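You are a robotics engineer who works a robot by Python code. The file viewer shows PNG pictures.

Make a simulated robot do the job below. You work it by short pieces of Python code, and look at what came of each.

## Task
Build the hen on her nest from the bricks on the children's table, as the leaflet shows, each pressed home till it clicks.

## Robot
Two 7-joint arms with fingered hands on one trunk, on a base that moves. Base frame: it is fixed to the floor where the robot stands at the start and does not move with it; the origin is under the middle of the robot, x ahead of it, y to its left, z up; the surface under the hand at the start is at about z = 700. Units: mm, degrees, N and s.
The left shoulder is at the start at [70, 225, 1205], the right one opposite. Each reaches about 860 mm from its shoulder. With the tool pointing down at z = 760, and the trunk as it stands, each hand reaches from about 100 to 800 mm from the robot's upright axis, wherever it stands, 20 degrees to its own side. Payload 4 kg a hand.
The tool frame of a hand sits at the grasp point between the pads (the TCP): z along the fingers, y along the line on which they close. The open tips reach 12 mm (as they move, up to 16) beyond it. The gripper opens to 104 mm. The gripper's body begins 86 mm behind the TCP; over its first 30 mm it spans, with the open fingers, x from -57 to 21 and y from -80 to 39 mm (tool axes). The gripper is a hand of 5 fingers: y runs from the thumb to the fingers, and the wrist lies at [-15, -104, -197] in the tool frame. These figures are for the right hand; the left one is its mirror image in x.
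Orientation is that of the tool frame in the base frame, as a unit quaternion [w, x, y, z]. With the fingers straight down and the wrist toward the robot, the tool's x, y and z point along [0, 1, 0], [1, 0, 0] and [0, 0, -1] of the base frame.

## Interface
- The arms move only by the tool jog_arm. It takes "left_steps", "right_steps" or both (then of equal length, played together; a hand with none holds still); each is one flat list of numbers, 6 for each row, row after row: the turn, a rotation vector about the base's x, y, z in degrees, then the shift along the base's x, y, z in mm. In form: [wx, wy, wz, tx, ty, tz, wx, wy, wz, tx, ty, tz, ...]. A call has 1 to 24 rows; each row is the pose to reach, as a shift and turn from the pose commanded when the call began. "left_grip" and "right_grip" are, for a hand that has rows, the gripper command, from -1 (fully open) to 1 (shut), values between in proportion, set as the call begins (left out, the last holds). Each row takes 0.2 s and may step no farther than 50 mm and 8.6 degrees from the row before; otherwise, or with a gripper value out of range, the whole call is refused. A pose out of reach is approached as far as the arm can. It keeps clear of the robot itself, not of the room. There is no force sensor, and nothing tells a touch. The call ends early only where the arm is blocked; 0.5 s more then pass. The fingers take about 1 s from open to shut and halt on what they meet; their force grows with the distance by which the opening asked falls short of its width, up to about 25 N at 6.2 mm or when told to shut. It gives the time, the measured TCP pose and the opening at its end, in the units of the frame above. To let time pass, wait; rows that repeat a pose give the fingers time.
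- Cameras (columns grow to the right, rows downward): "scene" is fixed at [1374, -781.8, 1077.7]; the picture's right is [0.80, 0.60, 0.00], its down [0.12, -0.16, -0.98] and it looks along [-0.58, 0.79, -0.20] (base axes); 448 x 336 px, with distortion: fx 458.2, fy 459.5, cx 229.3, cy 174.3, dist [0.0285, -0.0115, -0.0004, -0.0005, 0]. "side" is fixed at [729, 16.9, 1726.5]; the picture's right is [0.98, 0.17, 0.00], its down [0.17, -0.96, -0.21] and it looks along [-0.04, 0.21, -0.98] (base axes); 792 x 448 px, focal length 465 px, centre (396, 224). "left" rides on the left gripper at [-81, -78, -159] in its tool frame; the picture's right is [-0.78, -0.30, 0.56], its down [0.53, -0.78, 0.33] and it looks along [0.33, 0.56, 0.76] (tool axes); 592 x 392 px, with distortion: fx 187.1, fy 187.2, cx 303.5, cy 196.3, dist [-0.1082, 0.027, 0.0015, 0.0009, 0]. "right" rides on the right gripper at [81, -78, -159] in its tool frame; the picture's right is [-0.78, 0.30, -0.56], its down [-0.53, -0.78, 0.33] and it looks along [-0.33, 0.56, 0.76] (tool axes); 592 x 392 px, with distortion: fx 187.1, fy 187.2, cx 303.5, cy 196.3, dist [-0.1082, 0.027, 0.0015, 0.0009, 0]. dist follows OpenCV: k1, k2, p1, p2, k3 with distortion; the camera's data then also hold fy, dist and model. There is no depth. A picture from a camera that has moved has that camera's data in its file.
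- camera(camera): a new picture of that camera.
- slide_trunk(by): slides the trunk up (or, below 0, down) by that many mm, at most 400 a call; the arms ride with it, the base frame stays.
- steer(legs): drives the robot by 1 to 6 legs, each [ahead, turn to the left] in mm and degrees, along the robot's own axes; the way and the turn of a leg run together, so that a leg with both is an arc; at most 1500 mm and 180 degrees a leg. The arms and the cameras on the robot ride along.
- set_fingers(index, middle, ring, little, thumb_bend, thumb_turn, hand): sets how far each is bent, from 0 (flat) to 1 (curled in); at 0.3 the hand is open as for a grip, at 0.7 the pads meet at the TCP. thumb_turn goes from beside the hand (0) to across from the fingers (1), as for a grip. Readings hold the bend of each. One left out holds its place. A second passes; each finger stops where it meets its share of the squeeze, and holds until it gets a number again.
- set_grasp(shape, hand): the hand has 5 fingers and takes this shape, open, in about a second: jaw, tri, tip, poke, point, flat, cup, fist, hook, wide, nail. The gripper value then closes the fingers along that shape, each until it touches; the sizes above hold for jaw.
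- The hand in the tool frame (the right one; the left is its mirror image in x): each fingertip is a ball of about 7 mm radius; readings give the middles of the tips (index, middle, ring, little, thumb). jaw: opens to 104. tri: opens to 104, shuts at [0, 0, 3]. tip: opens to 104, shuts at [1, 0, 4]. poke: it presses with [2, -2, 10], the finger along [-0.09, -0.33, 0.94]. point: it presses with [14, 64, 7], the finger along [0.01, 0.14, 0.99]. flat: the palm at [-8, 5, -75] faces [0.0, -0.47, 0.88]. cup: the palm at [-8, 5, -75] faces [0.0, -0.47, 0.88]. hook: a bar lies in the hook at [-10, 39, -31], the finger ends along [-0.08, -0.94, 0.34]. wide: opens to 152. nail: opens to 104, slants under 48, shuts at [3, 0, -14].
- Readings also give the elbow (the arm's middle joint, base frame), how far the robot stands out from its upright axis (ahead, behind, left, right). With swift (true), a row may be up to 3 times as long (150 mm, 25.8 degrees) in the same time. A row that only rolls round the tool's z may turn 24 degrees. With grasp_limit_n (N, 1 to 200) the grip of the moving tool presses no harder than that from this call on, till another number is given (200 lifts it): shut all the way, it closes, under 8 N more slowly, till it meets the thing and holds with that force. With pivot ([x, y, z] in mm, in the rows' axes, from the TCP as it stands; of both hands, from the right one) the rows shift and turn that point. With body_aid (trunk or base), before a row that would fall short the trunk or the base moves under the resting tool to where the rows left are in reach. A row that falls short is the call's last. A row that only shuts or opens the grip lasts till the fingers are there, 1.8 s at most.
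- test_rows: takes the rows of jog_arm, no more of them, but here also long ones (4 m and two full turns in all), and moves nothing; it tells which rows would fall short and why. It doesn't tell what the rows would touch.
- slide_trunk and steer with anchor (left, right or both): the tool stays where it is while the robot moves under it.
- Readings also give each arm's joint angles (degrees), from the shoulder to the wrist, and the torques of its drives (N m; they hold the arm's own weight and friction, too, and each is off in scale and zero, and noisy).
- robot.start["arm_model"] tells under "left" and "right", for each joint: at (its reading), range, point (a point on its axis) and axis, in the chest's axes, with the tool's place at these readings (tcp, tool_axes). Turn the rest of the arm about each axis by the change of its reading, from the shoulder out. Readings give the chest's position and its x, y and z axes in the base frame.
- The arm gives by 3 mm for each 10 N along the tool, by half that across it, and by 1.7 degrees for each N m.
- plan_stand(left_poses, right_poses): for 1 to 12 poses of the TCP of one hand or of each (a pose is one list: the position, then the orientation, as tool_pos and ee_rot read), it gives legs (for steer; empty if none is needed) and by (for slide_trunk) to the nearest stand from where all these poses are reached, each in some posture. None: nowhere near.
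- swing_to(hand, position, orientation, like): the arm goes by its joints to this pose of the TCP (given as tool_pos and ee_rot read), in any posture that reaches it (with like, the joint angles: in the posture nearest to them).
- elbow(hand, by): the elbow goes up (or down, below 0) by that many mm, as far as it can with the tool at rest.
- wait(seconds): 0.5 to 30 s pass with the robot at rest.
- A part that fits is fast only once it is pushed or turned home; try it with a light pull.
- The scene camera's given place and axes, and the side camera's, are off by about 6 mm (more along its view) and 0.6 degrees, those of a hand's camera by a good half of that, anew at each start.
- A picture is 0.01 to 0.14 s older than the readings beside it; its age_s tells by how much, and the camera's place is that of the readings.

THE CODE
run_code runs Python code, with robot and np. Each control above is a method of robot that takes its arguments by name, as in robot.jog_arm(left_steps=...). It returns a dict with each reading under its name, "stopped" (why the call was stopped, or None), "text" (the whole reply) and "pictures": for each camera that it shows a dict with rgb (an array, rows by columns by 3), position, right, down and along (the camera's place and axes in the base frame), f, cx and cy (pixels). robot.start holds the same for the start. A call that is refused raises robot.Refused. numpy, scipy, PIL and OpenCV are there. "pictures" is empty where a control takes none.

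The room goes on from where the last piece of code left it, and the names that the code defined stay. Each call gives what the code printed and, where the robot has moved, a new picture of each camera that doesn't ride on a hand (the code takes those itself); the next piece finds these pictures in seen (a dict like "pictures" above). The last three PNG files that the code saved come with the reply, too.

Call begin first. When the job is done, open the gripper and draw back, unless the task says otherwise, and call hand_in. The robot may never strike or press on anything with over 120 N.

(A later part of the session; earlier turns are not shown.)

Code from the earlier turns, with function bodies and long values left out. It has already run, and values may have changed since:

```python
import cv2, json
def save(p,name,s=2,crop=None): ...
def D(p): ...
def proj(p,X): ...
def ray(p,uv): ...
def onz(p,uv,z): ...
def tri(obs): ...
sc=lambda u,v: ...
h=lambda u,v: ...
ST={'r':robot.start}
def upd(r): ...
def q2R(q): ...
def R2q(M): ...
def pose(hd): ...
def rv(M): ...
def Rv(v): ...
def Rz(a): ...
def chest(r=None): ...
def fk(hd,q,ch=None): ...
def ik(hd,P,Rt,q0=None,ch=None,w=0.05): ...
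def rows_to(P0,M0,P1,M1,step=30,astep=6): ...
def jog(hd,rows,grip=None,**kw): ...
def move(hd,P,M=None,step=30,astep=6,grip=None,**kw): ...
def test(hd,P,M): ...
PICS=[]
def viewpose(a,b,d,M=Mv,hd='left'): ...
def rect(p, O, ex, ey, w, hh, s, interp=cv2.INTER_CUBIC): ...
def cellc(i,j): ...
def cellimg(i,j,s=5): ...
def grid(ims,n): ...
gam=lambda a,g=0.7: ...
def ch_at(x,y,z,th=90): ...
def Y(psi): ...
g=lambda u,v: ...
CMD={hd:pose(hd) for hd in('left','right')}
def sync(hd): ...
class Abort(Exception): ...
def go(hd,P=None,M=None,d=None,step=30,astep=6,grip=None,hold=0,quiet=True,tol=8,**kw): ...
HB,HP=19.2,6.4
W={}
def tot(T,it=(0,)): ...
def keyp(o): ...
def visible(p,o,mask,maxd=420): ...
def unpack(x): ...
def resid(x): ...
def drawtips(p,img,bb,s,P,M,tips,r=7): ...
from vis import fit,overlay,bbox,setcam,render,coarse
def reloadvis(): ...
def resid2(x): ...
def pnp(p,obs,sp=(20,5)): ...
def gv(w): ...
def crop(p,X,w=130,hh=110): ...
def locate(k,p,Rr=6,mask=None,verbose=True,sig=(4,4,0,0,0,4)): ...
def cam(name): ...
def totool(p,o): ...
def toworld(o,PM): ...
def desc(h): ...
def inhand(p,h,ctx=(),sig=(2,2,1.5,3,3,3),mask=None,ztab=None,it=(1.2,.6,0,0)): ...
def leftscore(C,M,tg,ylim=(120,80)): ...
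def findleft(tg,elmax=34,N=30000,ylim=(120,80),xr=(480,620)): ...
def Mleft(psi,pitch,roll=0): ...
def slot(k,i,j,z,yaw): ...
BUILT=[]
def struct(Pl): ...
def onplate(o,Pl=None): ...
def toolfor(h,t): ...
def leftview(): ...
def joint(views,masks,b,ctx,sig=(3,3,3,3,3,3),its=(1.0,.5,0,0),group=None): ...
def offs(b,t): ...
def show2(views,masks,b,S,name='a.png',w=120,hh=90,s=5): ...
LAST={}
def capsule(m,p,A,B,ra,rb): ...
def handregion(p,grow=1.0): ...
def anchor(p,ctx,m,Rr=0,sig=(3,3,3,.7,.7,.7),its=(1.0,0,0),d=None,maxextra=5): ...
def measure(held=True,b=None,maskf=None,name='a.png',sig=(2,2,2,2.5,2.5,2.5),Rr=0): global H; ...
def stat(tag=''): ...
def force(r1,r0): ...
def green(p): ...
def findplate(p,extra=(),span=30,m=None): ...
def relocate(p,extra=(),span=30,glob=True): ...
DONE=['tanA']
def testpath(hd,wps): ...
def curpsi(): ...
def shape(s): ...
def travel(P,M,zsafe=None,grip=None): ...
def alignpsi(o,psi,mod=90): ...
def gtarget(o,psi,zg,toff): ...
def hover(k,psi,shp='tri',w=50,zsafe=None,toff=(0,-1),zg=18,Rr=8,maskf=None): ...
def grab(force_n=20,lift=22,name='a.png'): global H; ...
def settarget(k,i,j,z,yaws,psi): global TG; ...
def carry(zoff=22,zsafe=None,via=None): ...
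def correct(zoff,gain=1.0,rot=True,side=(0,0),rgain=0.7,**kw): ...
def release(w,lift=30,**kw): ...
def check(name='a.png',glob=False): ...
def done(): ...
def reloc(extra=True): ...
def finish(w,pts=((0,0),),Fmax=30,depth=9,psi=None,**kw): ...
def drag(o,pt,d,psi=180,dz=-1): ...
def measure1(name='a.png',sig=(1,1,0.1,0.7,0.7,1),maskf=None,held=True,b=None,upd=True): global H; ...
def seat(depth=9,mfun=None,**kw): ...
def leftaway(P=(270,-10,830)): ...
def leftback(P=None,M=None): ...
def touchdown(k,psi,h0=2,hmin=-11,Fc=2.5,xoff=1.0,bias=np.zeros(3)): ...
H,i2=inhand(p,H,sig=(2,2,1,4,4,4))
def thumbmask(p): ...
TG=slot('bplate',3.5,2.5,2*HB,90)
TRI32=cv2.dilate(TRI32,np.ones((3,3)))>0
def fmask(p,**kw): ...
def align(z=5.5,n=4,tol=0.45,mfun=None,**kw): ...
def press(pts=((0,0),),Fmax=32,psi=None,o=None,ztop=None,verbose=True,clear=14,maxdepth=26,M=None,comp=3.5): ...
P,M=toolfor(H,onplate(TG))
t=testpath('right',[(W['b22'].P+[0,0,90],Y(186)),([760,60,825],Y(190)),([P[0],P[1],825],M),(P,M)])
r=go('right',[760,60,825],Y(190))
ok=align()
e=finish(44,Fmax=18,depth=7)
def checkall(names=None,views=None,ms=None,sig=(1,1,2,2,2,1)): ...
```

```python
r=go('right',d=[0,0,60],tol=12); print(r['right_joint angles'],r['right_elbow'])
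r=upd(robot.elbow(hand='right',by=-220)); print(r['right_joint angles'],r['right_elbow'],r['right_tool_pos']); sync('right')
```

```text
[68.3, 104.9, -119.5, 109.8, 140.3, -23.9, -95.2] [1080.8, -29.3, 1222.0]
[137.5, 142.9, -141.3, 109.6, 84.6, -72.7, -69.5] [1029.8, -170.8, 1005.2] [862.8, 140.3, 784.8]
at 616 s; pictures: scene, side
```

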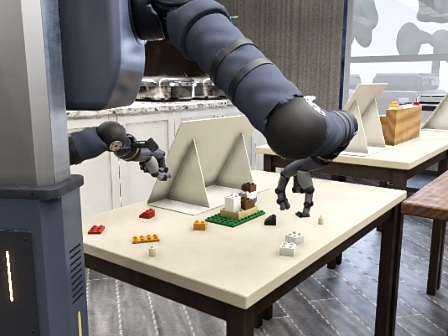

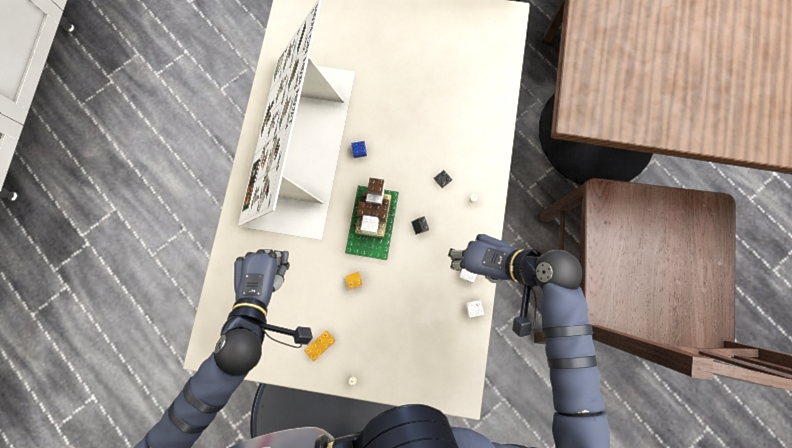

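```python
print(testpath('right',[([880,130,900],Y(168))]))
r=go('right',[880,130,900],Y(168)); q0=np.array(r['right_joint angles']); print(q0)
for guess in [[-20,45,10,100,85,-70,-70],[0,60,-20,110,90,-50,-60]]:
    q,e=ik('right',np.array([880,130,900.]),Y(168),guess); print(q,e)
    for t in np.linspace(0,1,7): a=fk('right',q0+(q-q0)*t); print('  ',a[0].round(0),a[2][3].round(0))
```

```text
['every row is in reach']
[ 117.   133.9 -119.9  120.4  101.3  -72.   -61.8]
[-42.34  36.74  58.12 120.2   91.3  -90.91 -59.81] 0.04739693725966318
   [879. 129. 899.] [1079. -173. 1097.]
   [920. 186. 983.] [1097. -102. 1203.]
   [ 843.  232. 1019.] [1071.   -6. 1235.]
   [ 741.  232. 1005.] [1034.   60. 1185.]
   [692. 208. 978.] [1014.   55. 1092.]
   [736. 187. 939.] [1019.  -31. 1016.]
   [880. 130. 900.] [1033. -171. 1009.]
[-45.05  38.09  58.14 120.2   92.67 -88.22 -59.89] 0.07422129529402939
   [879. 129. 899.] [1079. -173. 1097.]
   [920. 185. 982.] [1097. -103. 1205.]
   [ 844.  230. 1015.] [1072.   -8. 1237.]
   [741. 229. 999.] [1036.   58. 1188.]
   [692. 204. 971.] [1018.   52. 1096.]
   [736. 183. 934.] [1025.  -34. 1022.]
   [880. 130. 900.] [1041. -173. 1021.]
at 617 s; pictures: scene, side
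```

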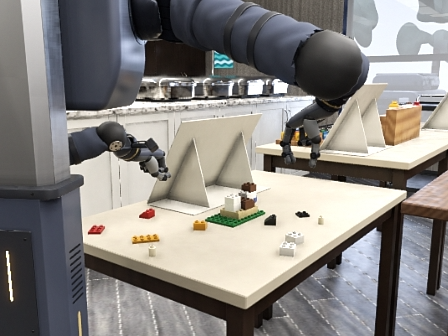

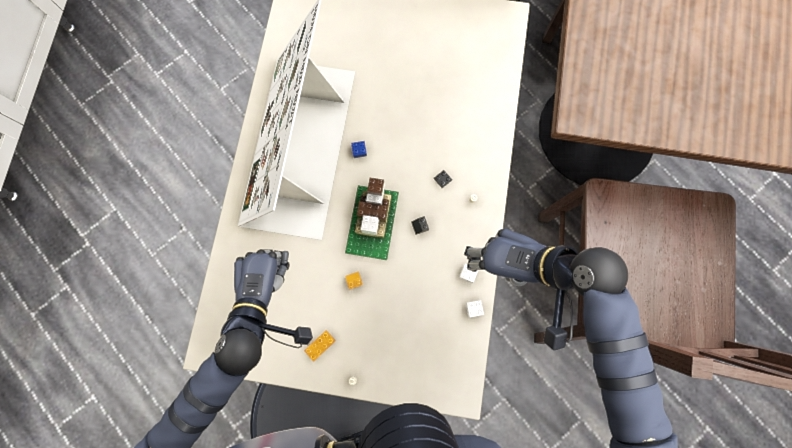

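```python
Pe=np.array([820,200,900.]); q,e=ik('right',Pe,Y(168),[-20,45,10,100,85,-70,-70]); print(q,e)
for t in np.linspace(0,1,7): a=fk('right',q0+(q-q0)*t); print('  ',a[0].round(0),a[2][3].round(0))
r=upd(robot.swing_to(hand='right',position=[float(x) for x in Pe],orientation=R2q(Y(168)),like=[float(x) for x in q])); print(r['right_joint angles'],r['right_elbow'],r['right_tool_pos'],r['chest position']); sync('right')
```

```text
[-29.33  48.1   41.59 114.66  87.31 -84.26 -50.41] 0.03951955633169246
   [879. 129. 899.] [1079. -173. 1097.]
   [930. 184. 976.] [1098. -113. 1197.]
   [ 876.  239. 1018.] [1079.  -27. 1238.]
   [ 782.  257. 1011.] [1046.   44. 1210.]
   [717. 246. 983.] [1023.   64. 1136.]
   [723. 230. 946.] [1020.   18. 1055.]
   [820. 200. 900.] [1034.  -86. 1014.]
[-28.5, 47.5, 41.4, 114.6, 86.8, -85.1, -50.5] [1031.0, -83.3, 1013.2] [821.3, 199.9, 900.0] [608.4, -308.3, 1204.4]
at 622 s; pictures: scene, side
```

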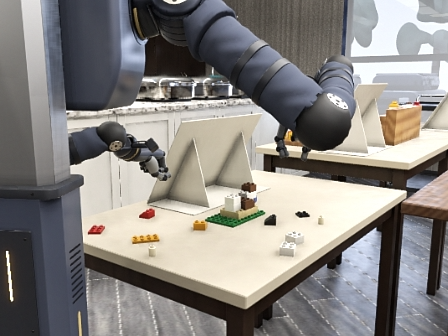

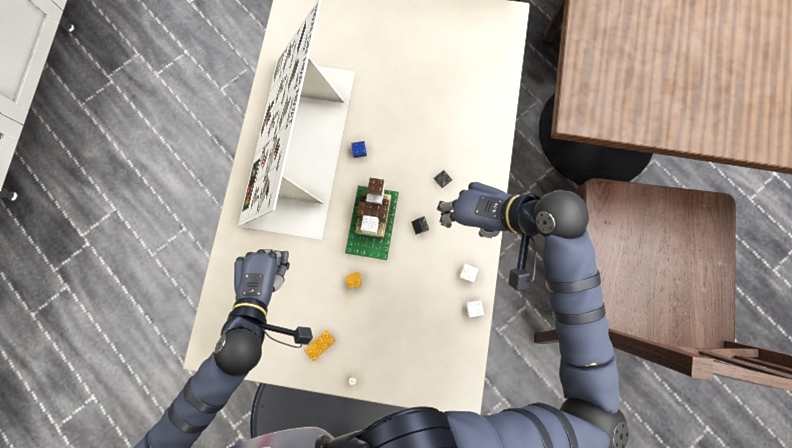

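```python
import inspect
hover('w22c',168,w=50,zsafe=835)
print(ST['r']['right_elbow'])
```

```text
locate w22c P=[864.4  139.66 699.7 ] yaw=-12.01 tilt=[0. 0.] moved [ 0.68 -1.01  0.  ] 0.17 rms 6.5
locate w22c P=[864.19 139.83 699.7 ] yaw=-12.14 tilt=[0. 0.] moved [-0.2   0.17  0.  ] -0.13 rms 6.9
inhand P=[-0.05 -0.84 39.99] yaw=-89.99 tilt(tool x,y)=[0. 0.] [-35.7, 30.7, 36.0, 103.2, 78.8, -75.2, -76.0]
[1000.4, -175.9, 970.7]
at 626 s; pictures: scene, side, a.png
```

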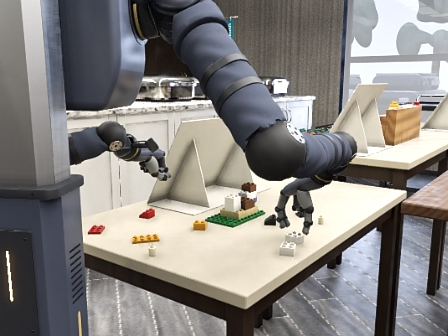

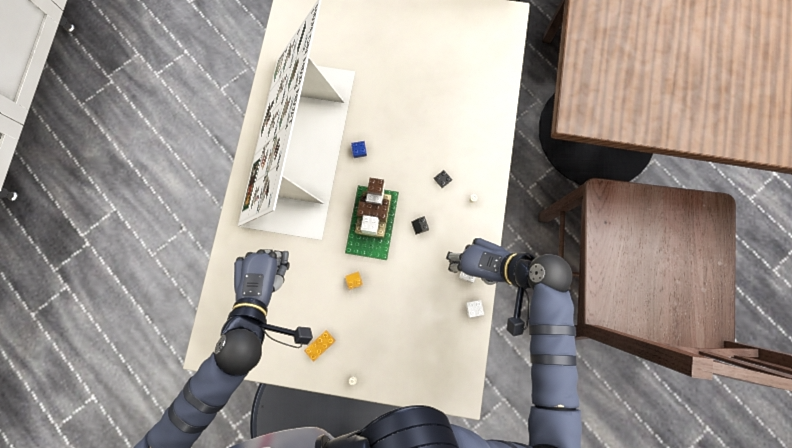

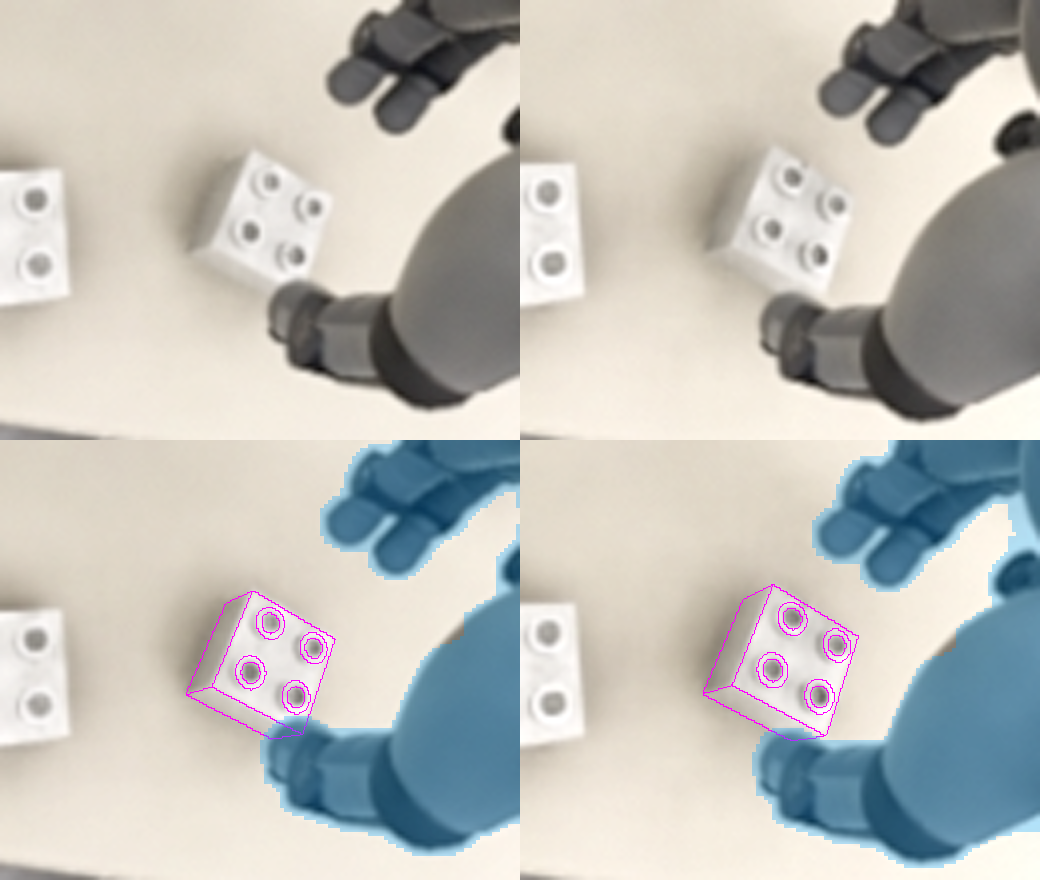

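```python
p=PICS[-1]; _=locate('w22d',p,Rr=10)
grab(name='b.png'); REF_TRI=PICS[-1]
settarget('w22c',5.5,2.5,3*HB,[0,90,180,270],180); carry(zoff=12,zsafe=835); e=measure(Rr=4)
```

```text
locate w22d P=[887.89  66.58 699.7 ] yaw=20.06 tilt=[0. 0.] moved [1.89 0.58 0.  ] -0.94 rms 6.1
locate w22c P=[864.13 139.32 699.7 ] yaw=-12.57 tilt=[0. 0.] moved [-0.06 -0.51  0.  ] -0.43 rms 7.5
before inhand P=[ 0.62 -0.87 16.81] yaw=-89.59 tilt(tool x,y)=[0. 0.]
w 24.2 [ 9.1 18.1  3.8] [-9.  18.4  2.6] [  0.3 -21.6   3.3]
inhand P=[ 1.01 -1.4  16.39] yaw=-92.60 tilt(tool x,y)=[-0.54 -0.64] rms 8.8 sd [0.18 0.22 0.3  0.56 0.71 0.39]
target w22c P=[16.  0. 64.] yaw=90.00 tilt=[0. 0.] (np.float64(2.0542237220622828), 90)
[-0.7, 38.1, -3.5, 108.0, 63.7, -74.5, -44.9] [936.7, -19.1, 944.4]
off xyz [-1.86  1.76 10.11] rot [ 3.12 -1.4  -1.18] | views [-1.35  1.   11.41] [-1.88  1.78 10.09] rms 12 20 | anch [0.55 0.15 0.05] [-0.03 -0.18  0.1 ] rms 8 16 | t 12
    inhand P=[-0.85 -1.3  18.04] yaw=-91.69 tilt(tool x,y)=[2.29 0.95] read-cmd [-1.77  0.67  0.23] w 23.6
at 634 s; pictures: scene, side, b.png, a.png
```

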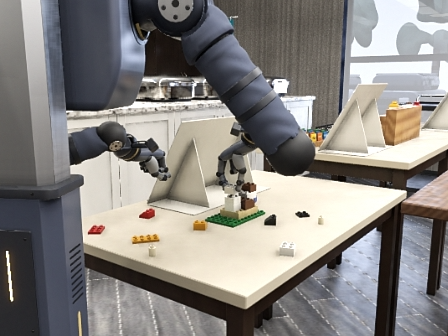

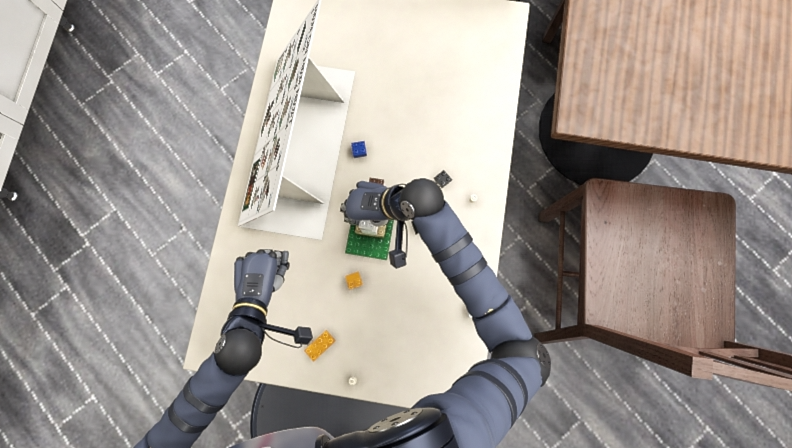

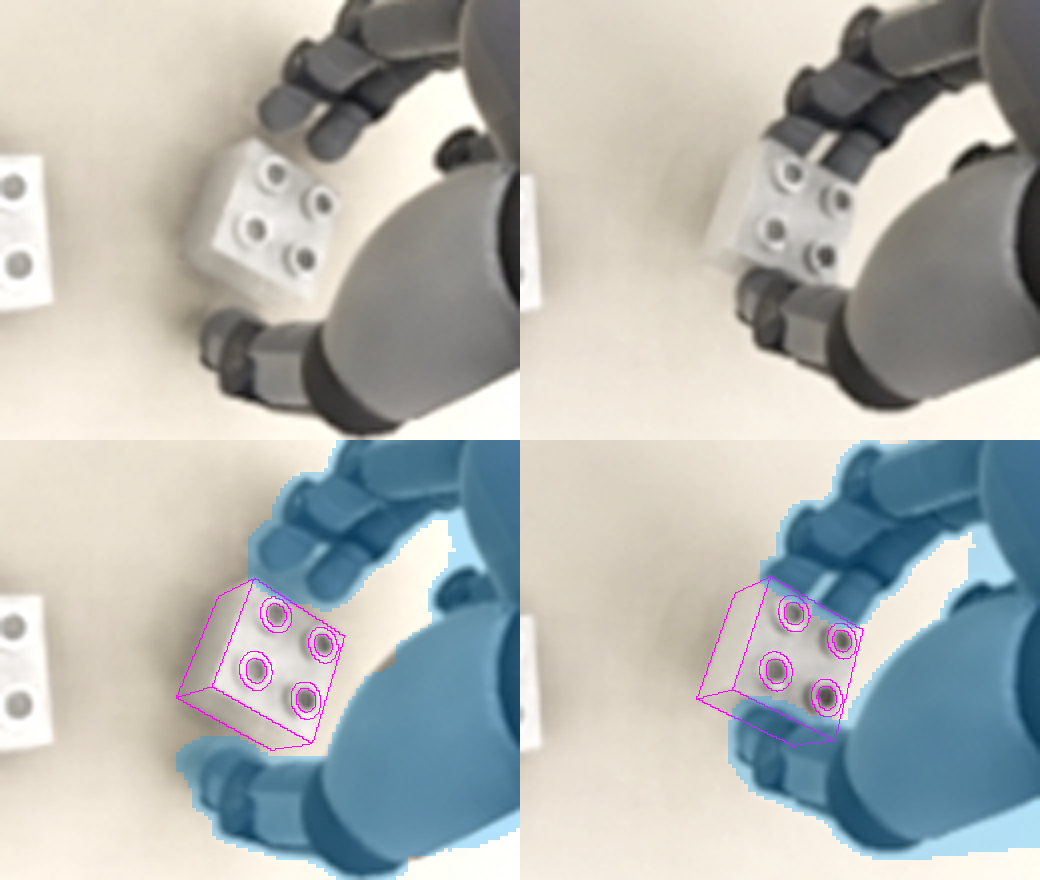

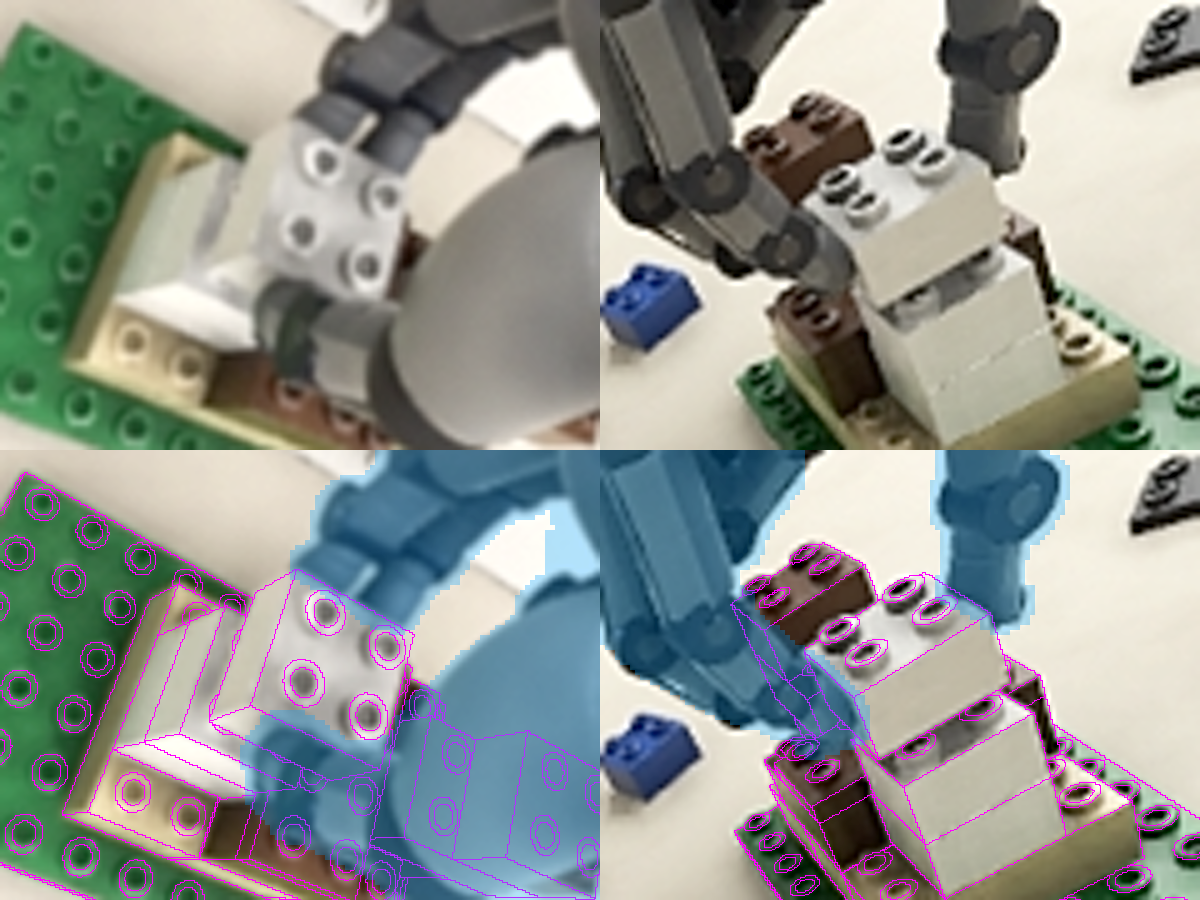

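```python
print(align())
```

```text
off xyz [-0.47  0.8   4.55] rot [ 2.01  0.   -0.33] | views [-0.42  0.09  5.52] [-0.39  0.64  4.63] rms 10 19 | anch [-0.41  0.32 -0.48] [-0.1  -0.45  0.38] rms 7 15 | t 13
    inhand P=[-1.26 -1.2  18.36] yaw=-91.62 tilt(tool x,y)=[3.15 0.67] read-cmd [-2.56  0.78 -0.91] w 23.6
off xyz [0.15 0.24 5.63] rot [1.   0.47 0.48] | views [ 0.11 -0.45  6.4 ] [0.21 0.18 5.77] rms 12 17 | anch [0.63 0.7  0.92] [-0.07 -0.05  0.02] rms 7 15 | t 12
    inhand P=[-1.26 -1.07 18.1 ] yaw=-92.11 tilt(tool x,y)=[3.51 0.42] read-cmd [-1.44  1.51  0.42] w 23.6
True
at 635 s; pictures: scene, side, a.png
```

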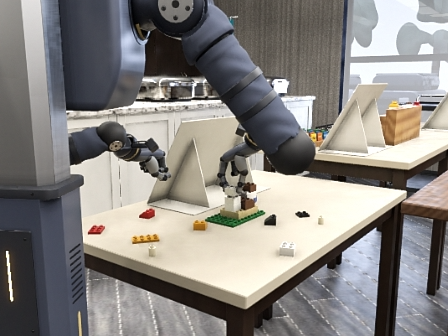

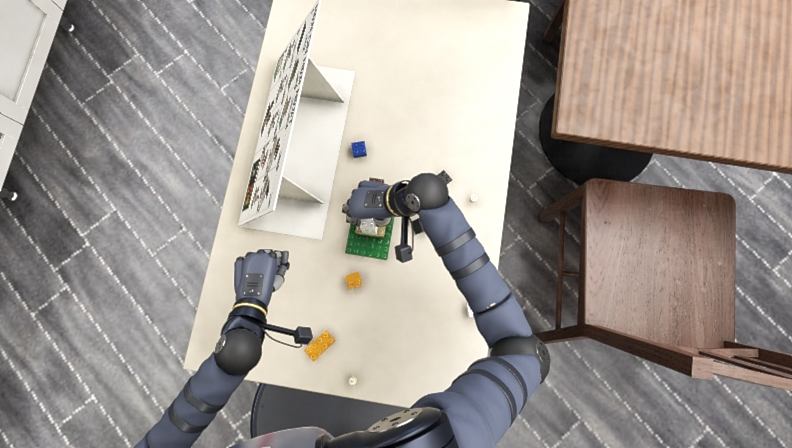

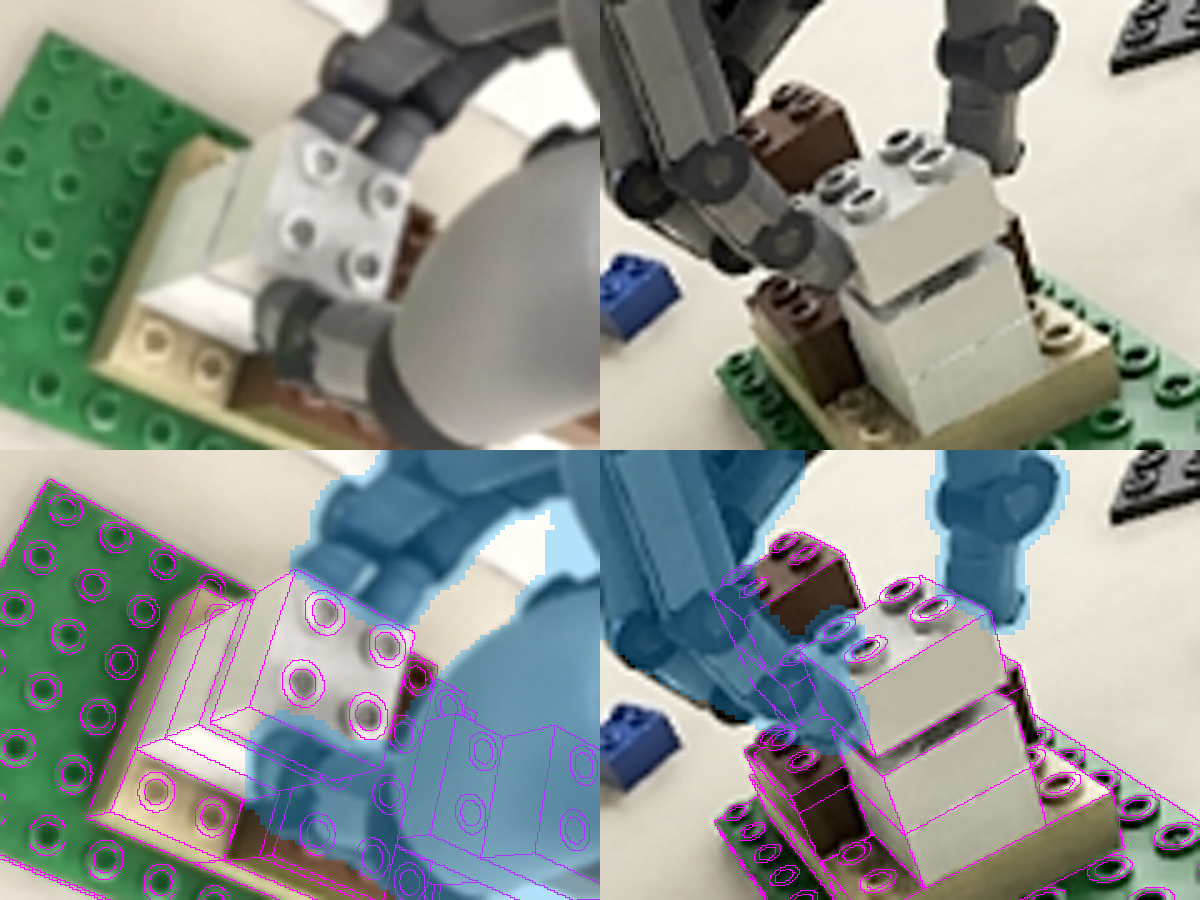

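```python
e=finish(44,Fmax=25,depth=8); print(ST['r']['right_joint angles'])
```

```text
seat F [ 2.48 -1.95 12.95] err [-1.34  0.61  5.96]
off xyz [ 0.32  0.42 -0.01] rot [ 0.53 -0.52 -0.32] | views [ 0.23 -0.04  0.73] [ 0.49  0.66 -0.12] rms 10 19 | anch [ 0.94 -0.52  0.89] [ 0.05  0.38 -0.16] rms 7 17 | t 12
    inhand P=[-1.36 -1.83 17.45] yaw=-91.34 tilt(tool x,y)=[3.   1.53] read-cmd [-0.84 -0.09  3.2 ] w 24.3
off xyz [ 0.05  0.49 -0.02] rot [ 0.79  0.1  -0.04] | views [ 0.45 -0.17  1.06] [ 0.17  0.71 -0.12] rms 8 17 | anch [ 1.35 -1.14 -0.66] [-0.01 -0.29 -0.02] rms 8 15 | t 14
press (0, 0) free tip [ 1.9 -0.6  2.9] | dz -4 tip [-0.2 -0.1  2.6] F 11 ; dz -11 tip [-1.  -0.6  4.2] F 21 ; dz -13 tip [-1.6 -0.6  3.9] F 27 | after [3.0, 0.3, 3.1]
plate plate P=[638.89 212.89 698.12] yaw=-86.91 tilt=[0. 0.] moved [ 6.92 -3.09 -0.31] coarse err [-1.3   1.55 -0.31  0.    0.    0.54] rms 8.6
off xyz [0.12 0.31 0.19] rot [ 0.93 -0.22 -0.31] | views [ 0.7  -0.32  1.18] [0.05 0.63 0.05] rms 8 15 | anch [-0.13 -0.1  -0.68] [-0.77 -3.83 -0.21] rms 8 14 | t 31
[-0.1, 40.8, -0.1, 111.8, 68.2, -78.7, -43.2]
at 654 s; pictures: scene, side, a.png
```

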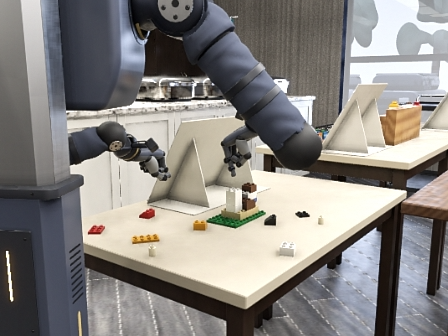

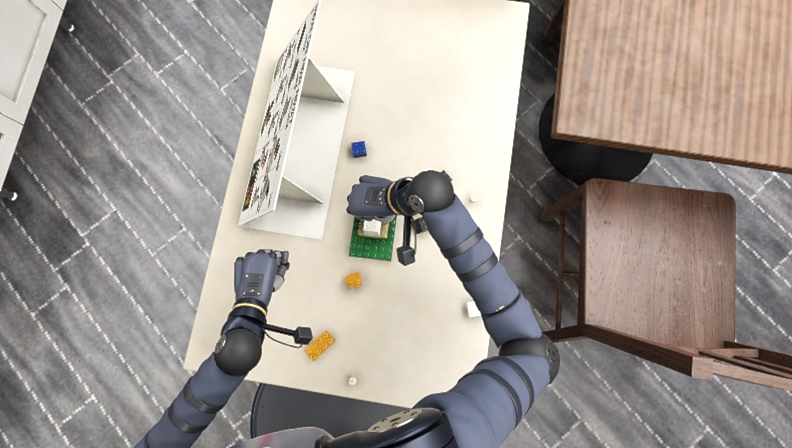

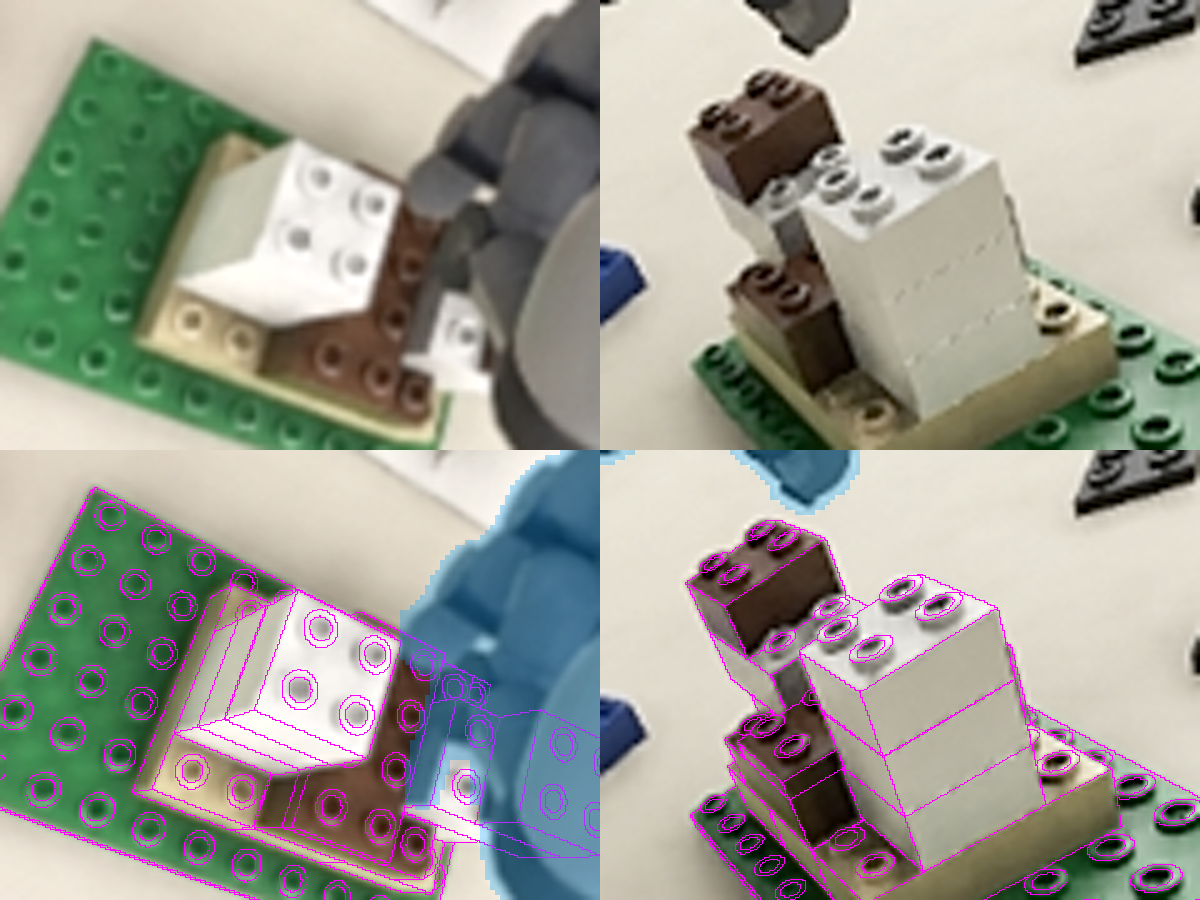

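```python
done()
for p in PICS[-18:]: print(p['id'],p['name'],p['st']['right_shape'],p['st']['right_width'],np.round(p['st']['right_tool_pos']))
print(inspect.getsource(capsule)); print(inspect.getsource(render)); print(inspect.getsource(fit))
print(W['kslope'].__dict__.keys())
```

```text
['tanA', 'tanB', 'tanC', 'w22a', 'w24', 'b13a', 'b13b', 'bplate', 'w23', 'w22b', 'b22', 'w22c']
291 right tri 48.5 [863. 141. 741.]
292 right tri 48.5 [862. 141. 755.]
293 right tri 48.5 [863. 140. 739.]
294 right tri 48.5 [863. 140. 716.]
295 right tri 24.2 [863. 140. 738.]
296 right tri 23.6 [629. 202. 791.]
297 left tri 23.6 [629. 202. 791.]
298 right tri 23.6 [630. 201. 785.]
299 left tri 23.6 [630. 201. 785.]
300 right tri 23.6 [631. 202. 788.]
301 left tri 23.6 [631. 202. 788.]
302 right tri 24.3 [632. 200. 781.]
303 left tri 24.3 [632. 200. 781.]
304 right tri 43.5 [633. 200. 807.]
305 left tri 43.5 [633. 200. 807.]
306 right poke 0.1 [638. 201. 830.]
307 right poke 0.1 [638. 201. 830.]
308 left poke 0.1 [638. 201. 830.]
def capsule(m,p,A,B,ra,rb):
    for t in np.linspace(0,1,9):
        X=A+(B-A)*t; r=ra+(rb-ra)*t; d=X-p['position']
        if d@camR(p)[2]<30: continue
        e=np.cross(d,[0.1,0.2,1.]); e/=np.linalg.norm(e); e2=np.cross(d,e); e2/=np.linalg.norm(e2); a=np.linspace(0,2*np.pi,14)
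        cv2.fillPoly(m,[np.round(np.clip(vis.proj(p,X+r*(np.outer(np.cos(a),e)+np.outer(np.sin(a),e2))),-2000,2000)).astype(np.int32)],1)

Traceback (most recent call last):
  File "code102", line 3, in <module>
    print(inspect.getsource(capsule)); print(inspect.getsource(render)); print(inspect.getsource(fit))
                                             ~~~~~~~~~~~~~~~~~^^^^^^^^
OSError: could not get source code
at 654 s; pictures: none, as the robot has not moved
```

```python
REFM={'tri_open':fmask(PICS[292]),'tri_closed':fmask(PICS[295])&(fmask(PICS[300])|TRI32)}
def tight(p,r0=8.0):
    st=p['st']; P,M=p['tool'] if p['name']=='right' else (np.array(st['right_tool_pos']),q2R(st['right_ee_rot']))
    m=np.zeros(p['rgb'].shape[:2],np.uint8); tips=np.array(st['right_fingertips'],float); w=lambda v:P+M@np.array(v,float)
    shp=st['right_shape']
    for i in ([0,1] if shp=='tri' else [0]):
        t=tips[i]; a=t+[0,14,-20]; b=t+[0,24,-45]
        capsule(m,p,w(t),w(a),r0,r0+2.5); capsule(m,p,w(a),w(b),r0+2.5,r0+5)
    t=tips[4]; a=t+[0,-8,-22]; b=t+[0,-16,-50]
    capsule(m,p,w(t),w(a),r0+1,r0+4); capsule(m,p,w(a),w(b),r0+4,r0+7)
    return m>0
ims=[]
for pid in (301,305,297):
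    p=PICS[pid]; bb=crop(p,LAST['b'].P+[0,0,15],120,110); ims.append(np.vstack(overlay(p,[],bb,4,mask=tight(p))))
save(np.hstack(ims),'a.png',1)
```

```text
at 654 s; pictures: a.png
```

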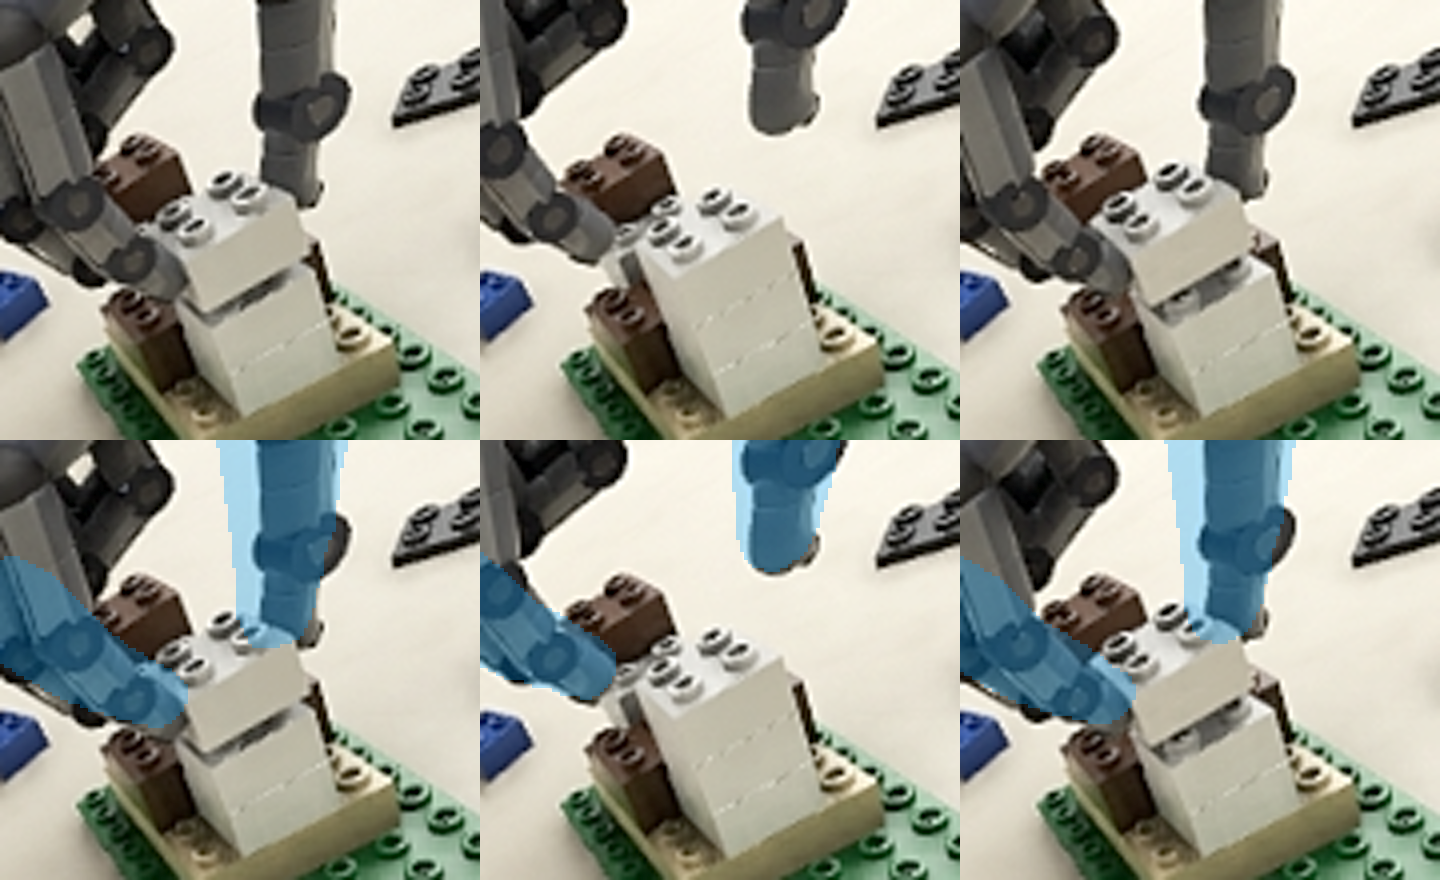

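```python
DK={'held':False,'loose':[]}
def sil(p,objs,d=4):
    if not objs: return np.zeros(p['rgb'].shape[:2],bool)
    return cv2.dilate((render(p,objs,(0,0,592,392))[1]>=0)[1::3,1::3].astype(np.uint8),cv2.getStructuringElement(cv2.MORPH_ELLIPSE,(2*d+1,2*d+1)))>0
def maskK(p):
    st=p['st']; tool=p['tool'] if p['name']=='right' else (np.array(st['right_tool_pos']),q2R(st['right_ee_rot']))
    objs=[W[k] for k in DK['loose']]+[onplate(o) for o in BUILT if o.name in('kslope','kplate')]
    if DK['held']: objs.append(toworld(H,tool))
    if DK.get('tg'): objs.append(onplate(TG))
    base=fmask(p); pr=sil(p,objs,DK.get('d',7)); key=st['right_shape']+('_open' if st['right_width']>36 else '_closed')
    t=REFM[key] if p['name']=='right' and key in REFM else tight(p)
    return (base&~pr)|(t&pr&(base|(p['name']=='right')))
DK['loose']=['kslope']
o=W['kslope']; M=Y(alignpsi(o,118.5)); print(M.T@o.R, o.H)
print(testpath('right',[(np.r_[CMD['right'][0][:2],840],CMD['right'][1]),(np.r_[o.P[:2],840],M),(o.P+[0,0,14],M)]))
```

```text
[[ 1. -0.  0.]
 [-0. -1.  0.]
 [ 0.  0. -1.]] 19.2
['every row is in reach']
at 654 s; pictures: scene, side
```

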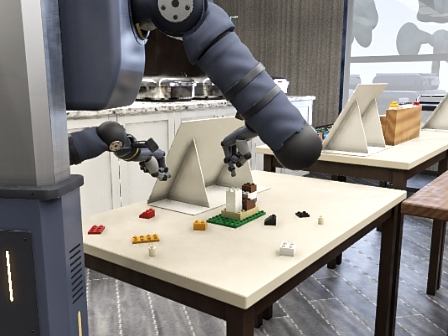

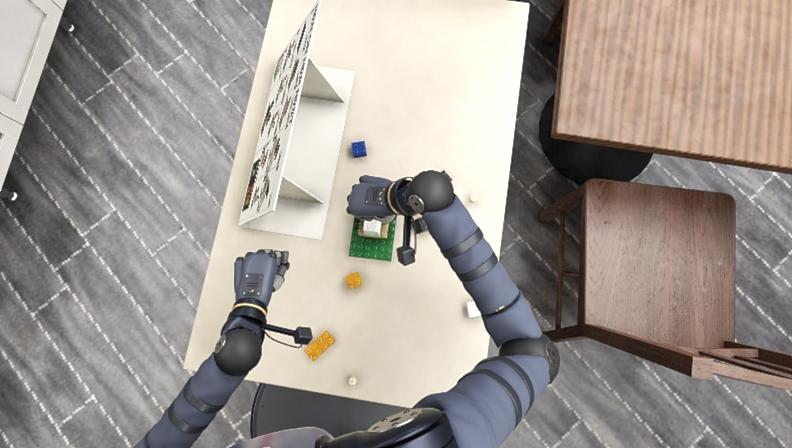

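```python
hover('kslope',118.5,w=50,zsafe=840,toff=(4,-1),zg=15.5,maskf=maskK)
```

```text
locate kslope P=[740.35 226.77 699.7 ] yaw=-152.37 tilt=[0. 0.] moved [ 0.31 -0.06  0.  ] -0.93 rms 8.9
locate kslope P=[740.12 227.08 699.7 ] yaw=-152.04 tilt=[0. 0.] moved [-0.24  0.31  0.  ] 0.34 rms 8.0
inhand P=[ 5.06 -0.56 40.42] yaw=-0.24 tilt(tool x,y)=[0.08 0.02] [-20.0, 23.0, 16.6, 112.5, 29.1, -60.1, -3.6]
at 661 s; pictures: scene, side, a.png
```

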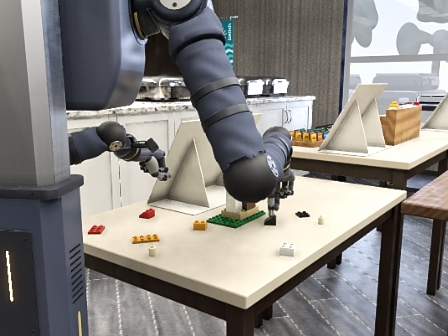

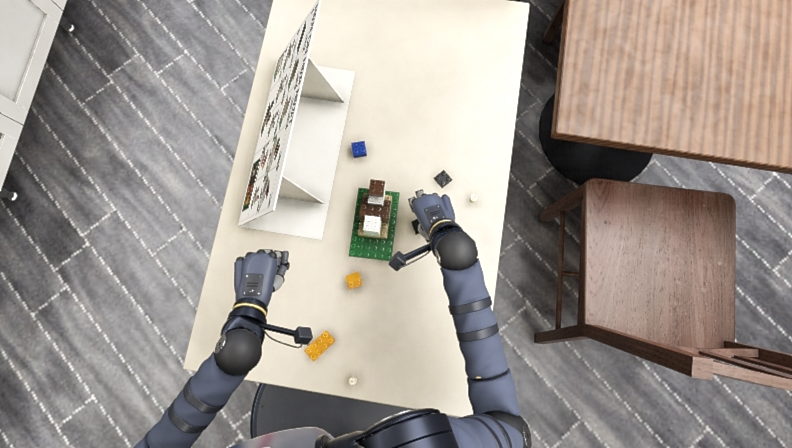

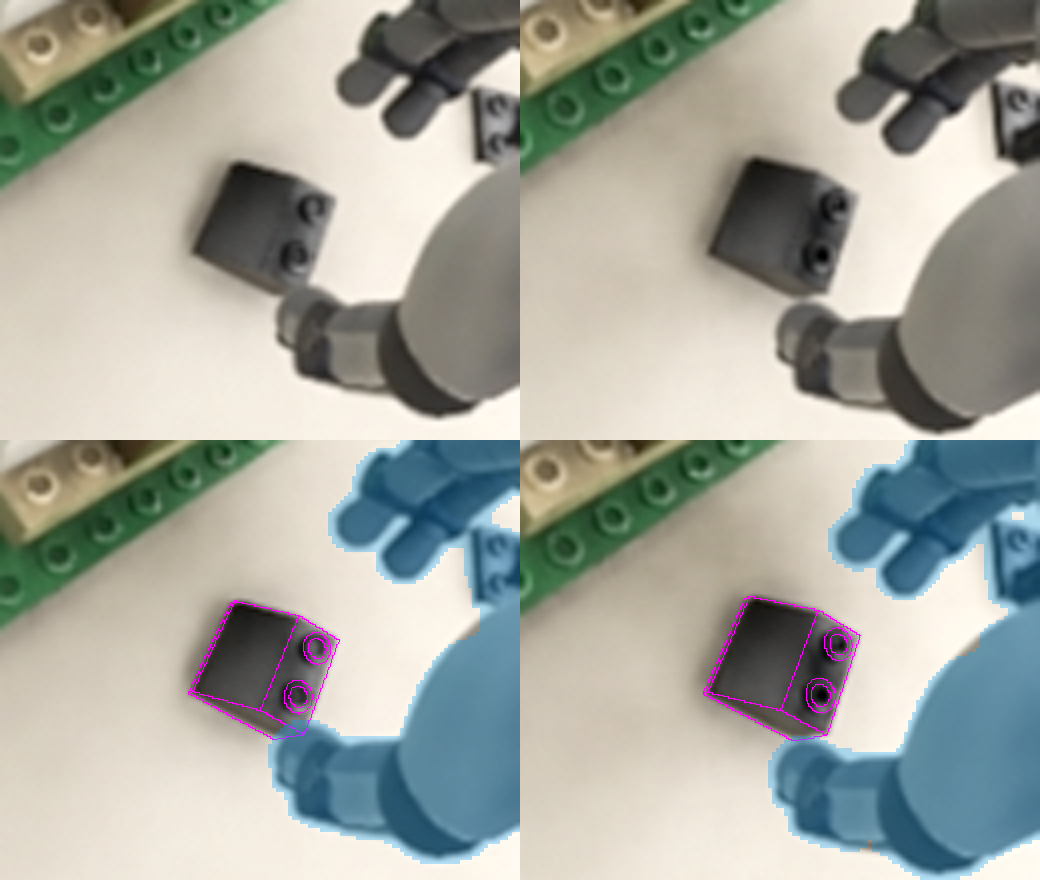

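```python
H=totool(PICS[-1],W['kslope']); H=H.at(P=[4,-1,15.5]); DK['held']=True
grab(name='b.png'); DK['loose']=[]
```

```text
locate kslope P=[740.54 226.19 699.7 ] yaw=-151.73 tilt=[0. 0.] moved [ 0.42 -0.89  0.  ] 0.3 rms 8.4
before inhand P=[ 3.87 -1.29 15.13] yaw=-0.44 tilt(tool x,y)=[0.08 0.02]
w 24.1 [ 7.8 17.7  4.2] [-9.3 17.4  4.5] [ -0.1 -23.6   3.8]
inhand P=[ 4.54 -1.88 15.49] yaw=2.10 tilt(tool x,y)=[-0.61 -0.02] rms 10.5 sd [0.15 0.3  0.42 1.13 0.87 0.69]
at 665 s; pictures: scene, side, b.png
```

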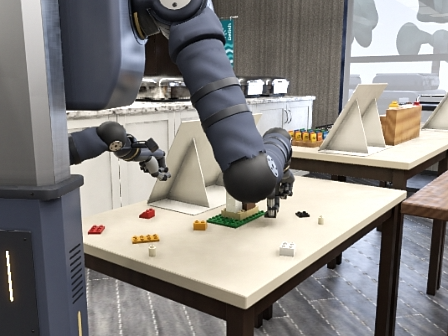

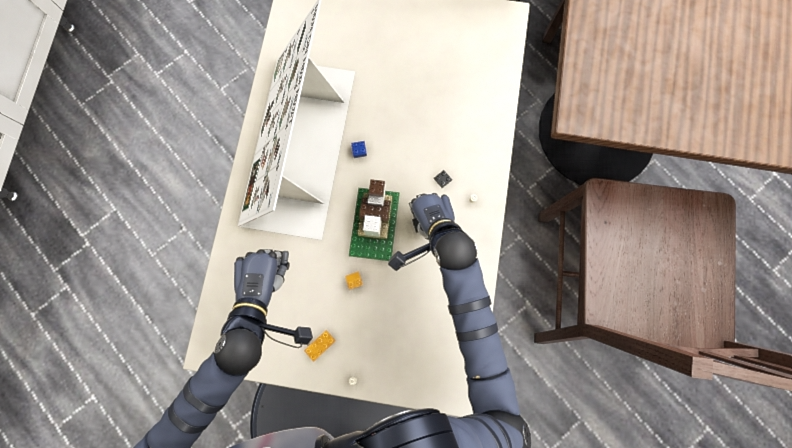

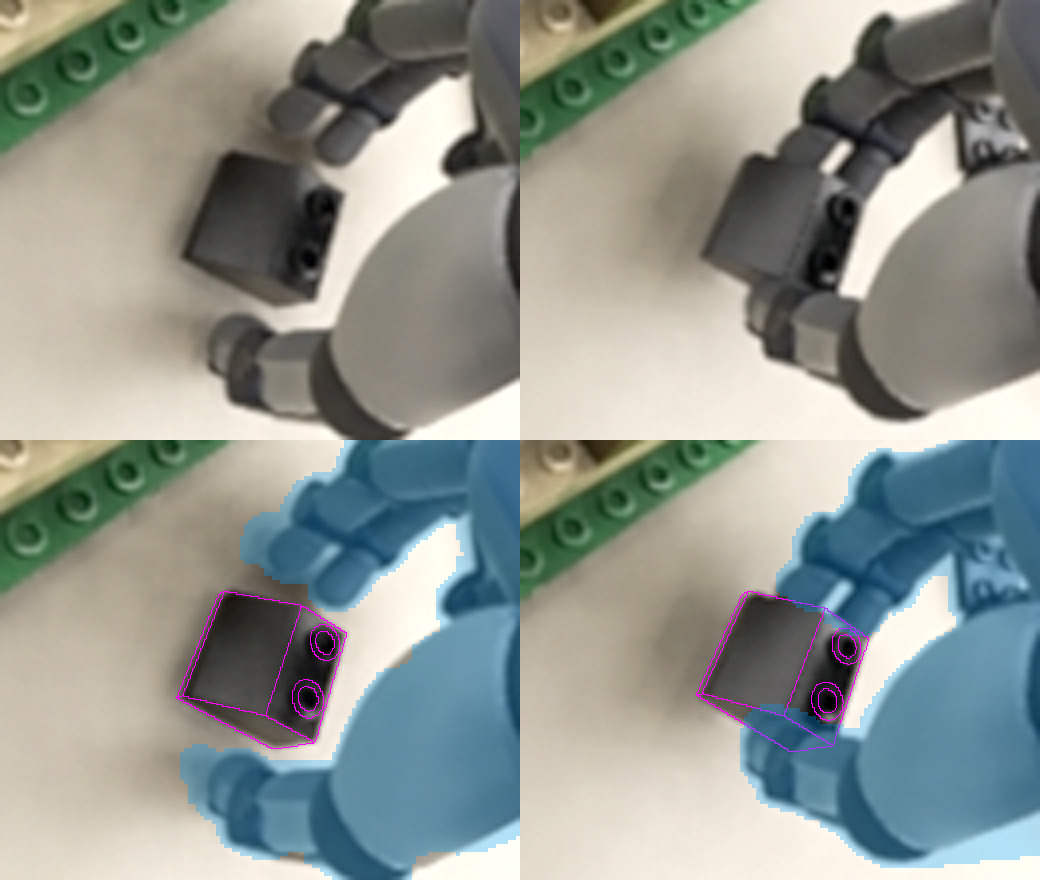

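```python
settarget('kslope',0.5,2.5,4*HB,[0],180); carry(zoff=12,zsafe=840); e=measure(Rr=4,maskf=maskK); print(LAST['views'][1]['position'])
```

```text
target kslope P=[-64.    0.   83.2] yaw=0.00 tilt=[0. 0.] (np.float64(5.190396002357014), 0)
[15.6, 39.9, -7.8, 89.6, 72.8, -80.0, -59.4] [904.9, 44.6, 965.1]
off xyz [0.   0.68 9.97] rot [-1.61  0.36  1.54] | views [-0.53  1.13  9.32] [0.1  0.65 9.95] rms 9 26 | anch [-0.42 -1.03  1.16] [ 0.07 -0.11  0.09] rms 8 15 | t 15
    inhand P=[ 3.73 -1.93 16.34] yaw=0.35 tilt(tool x,y)=[-2.55  0.09] read-cmd [-0.33 -1.38  1.02] w 23.7
[567.4  -35.97 914.95]
at 669 s; pictures: scene, side, a.png
```

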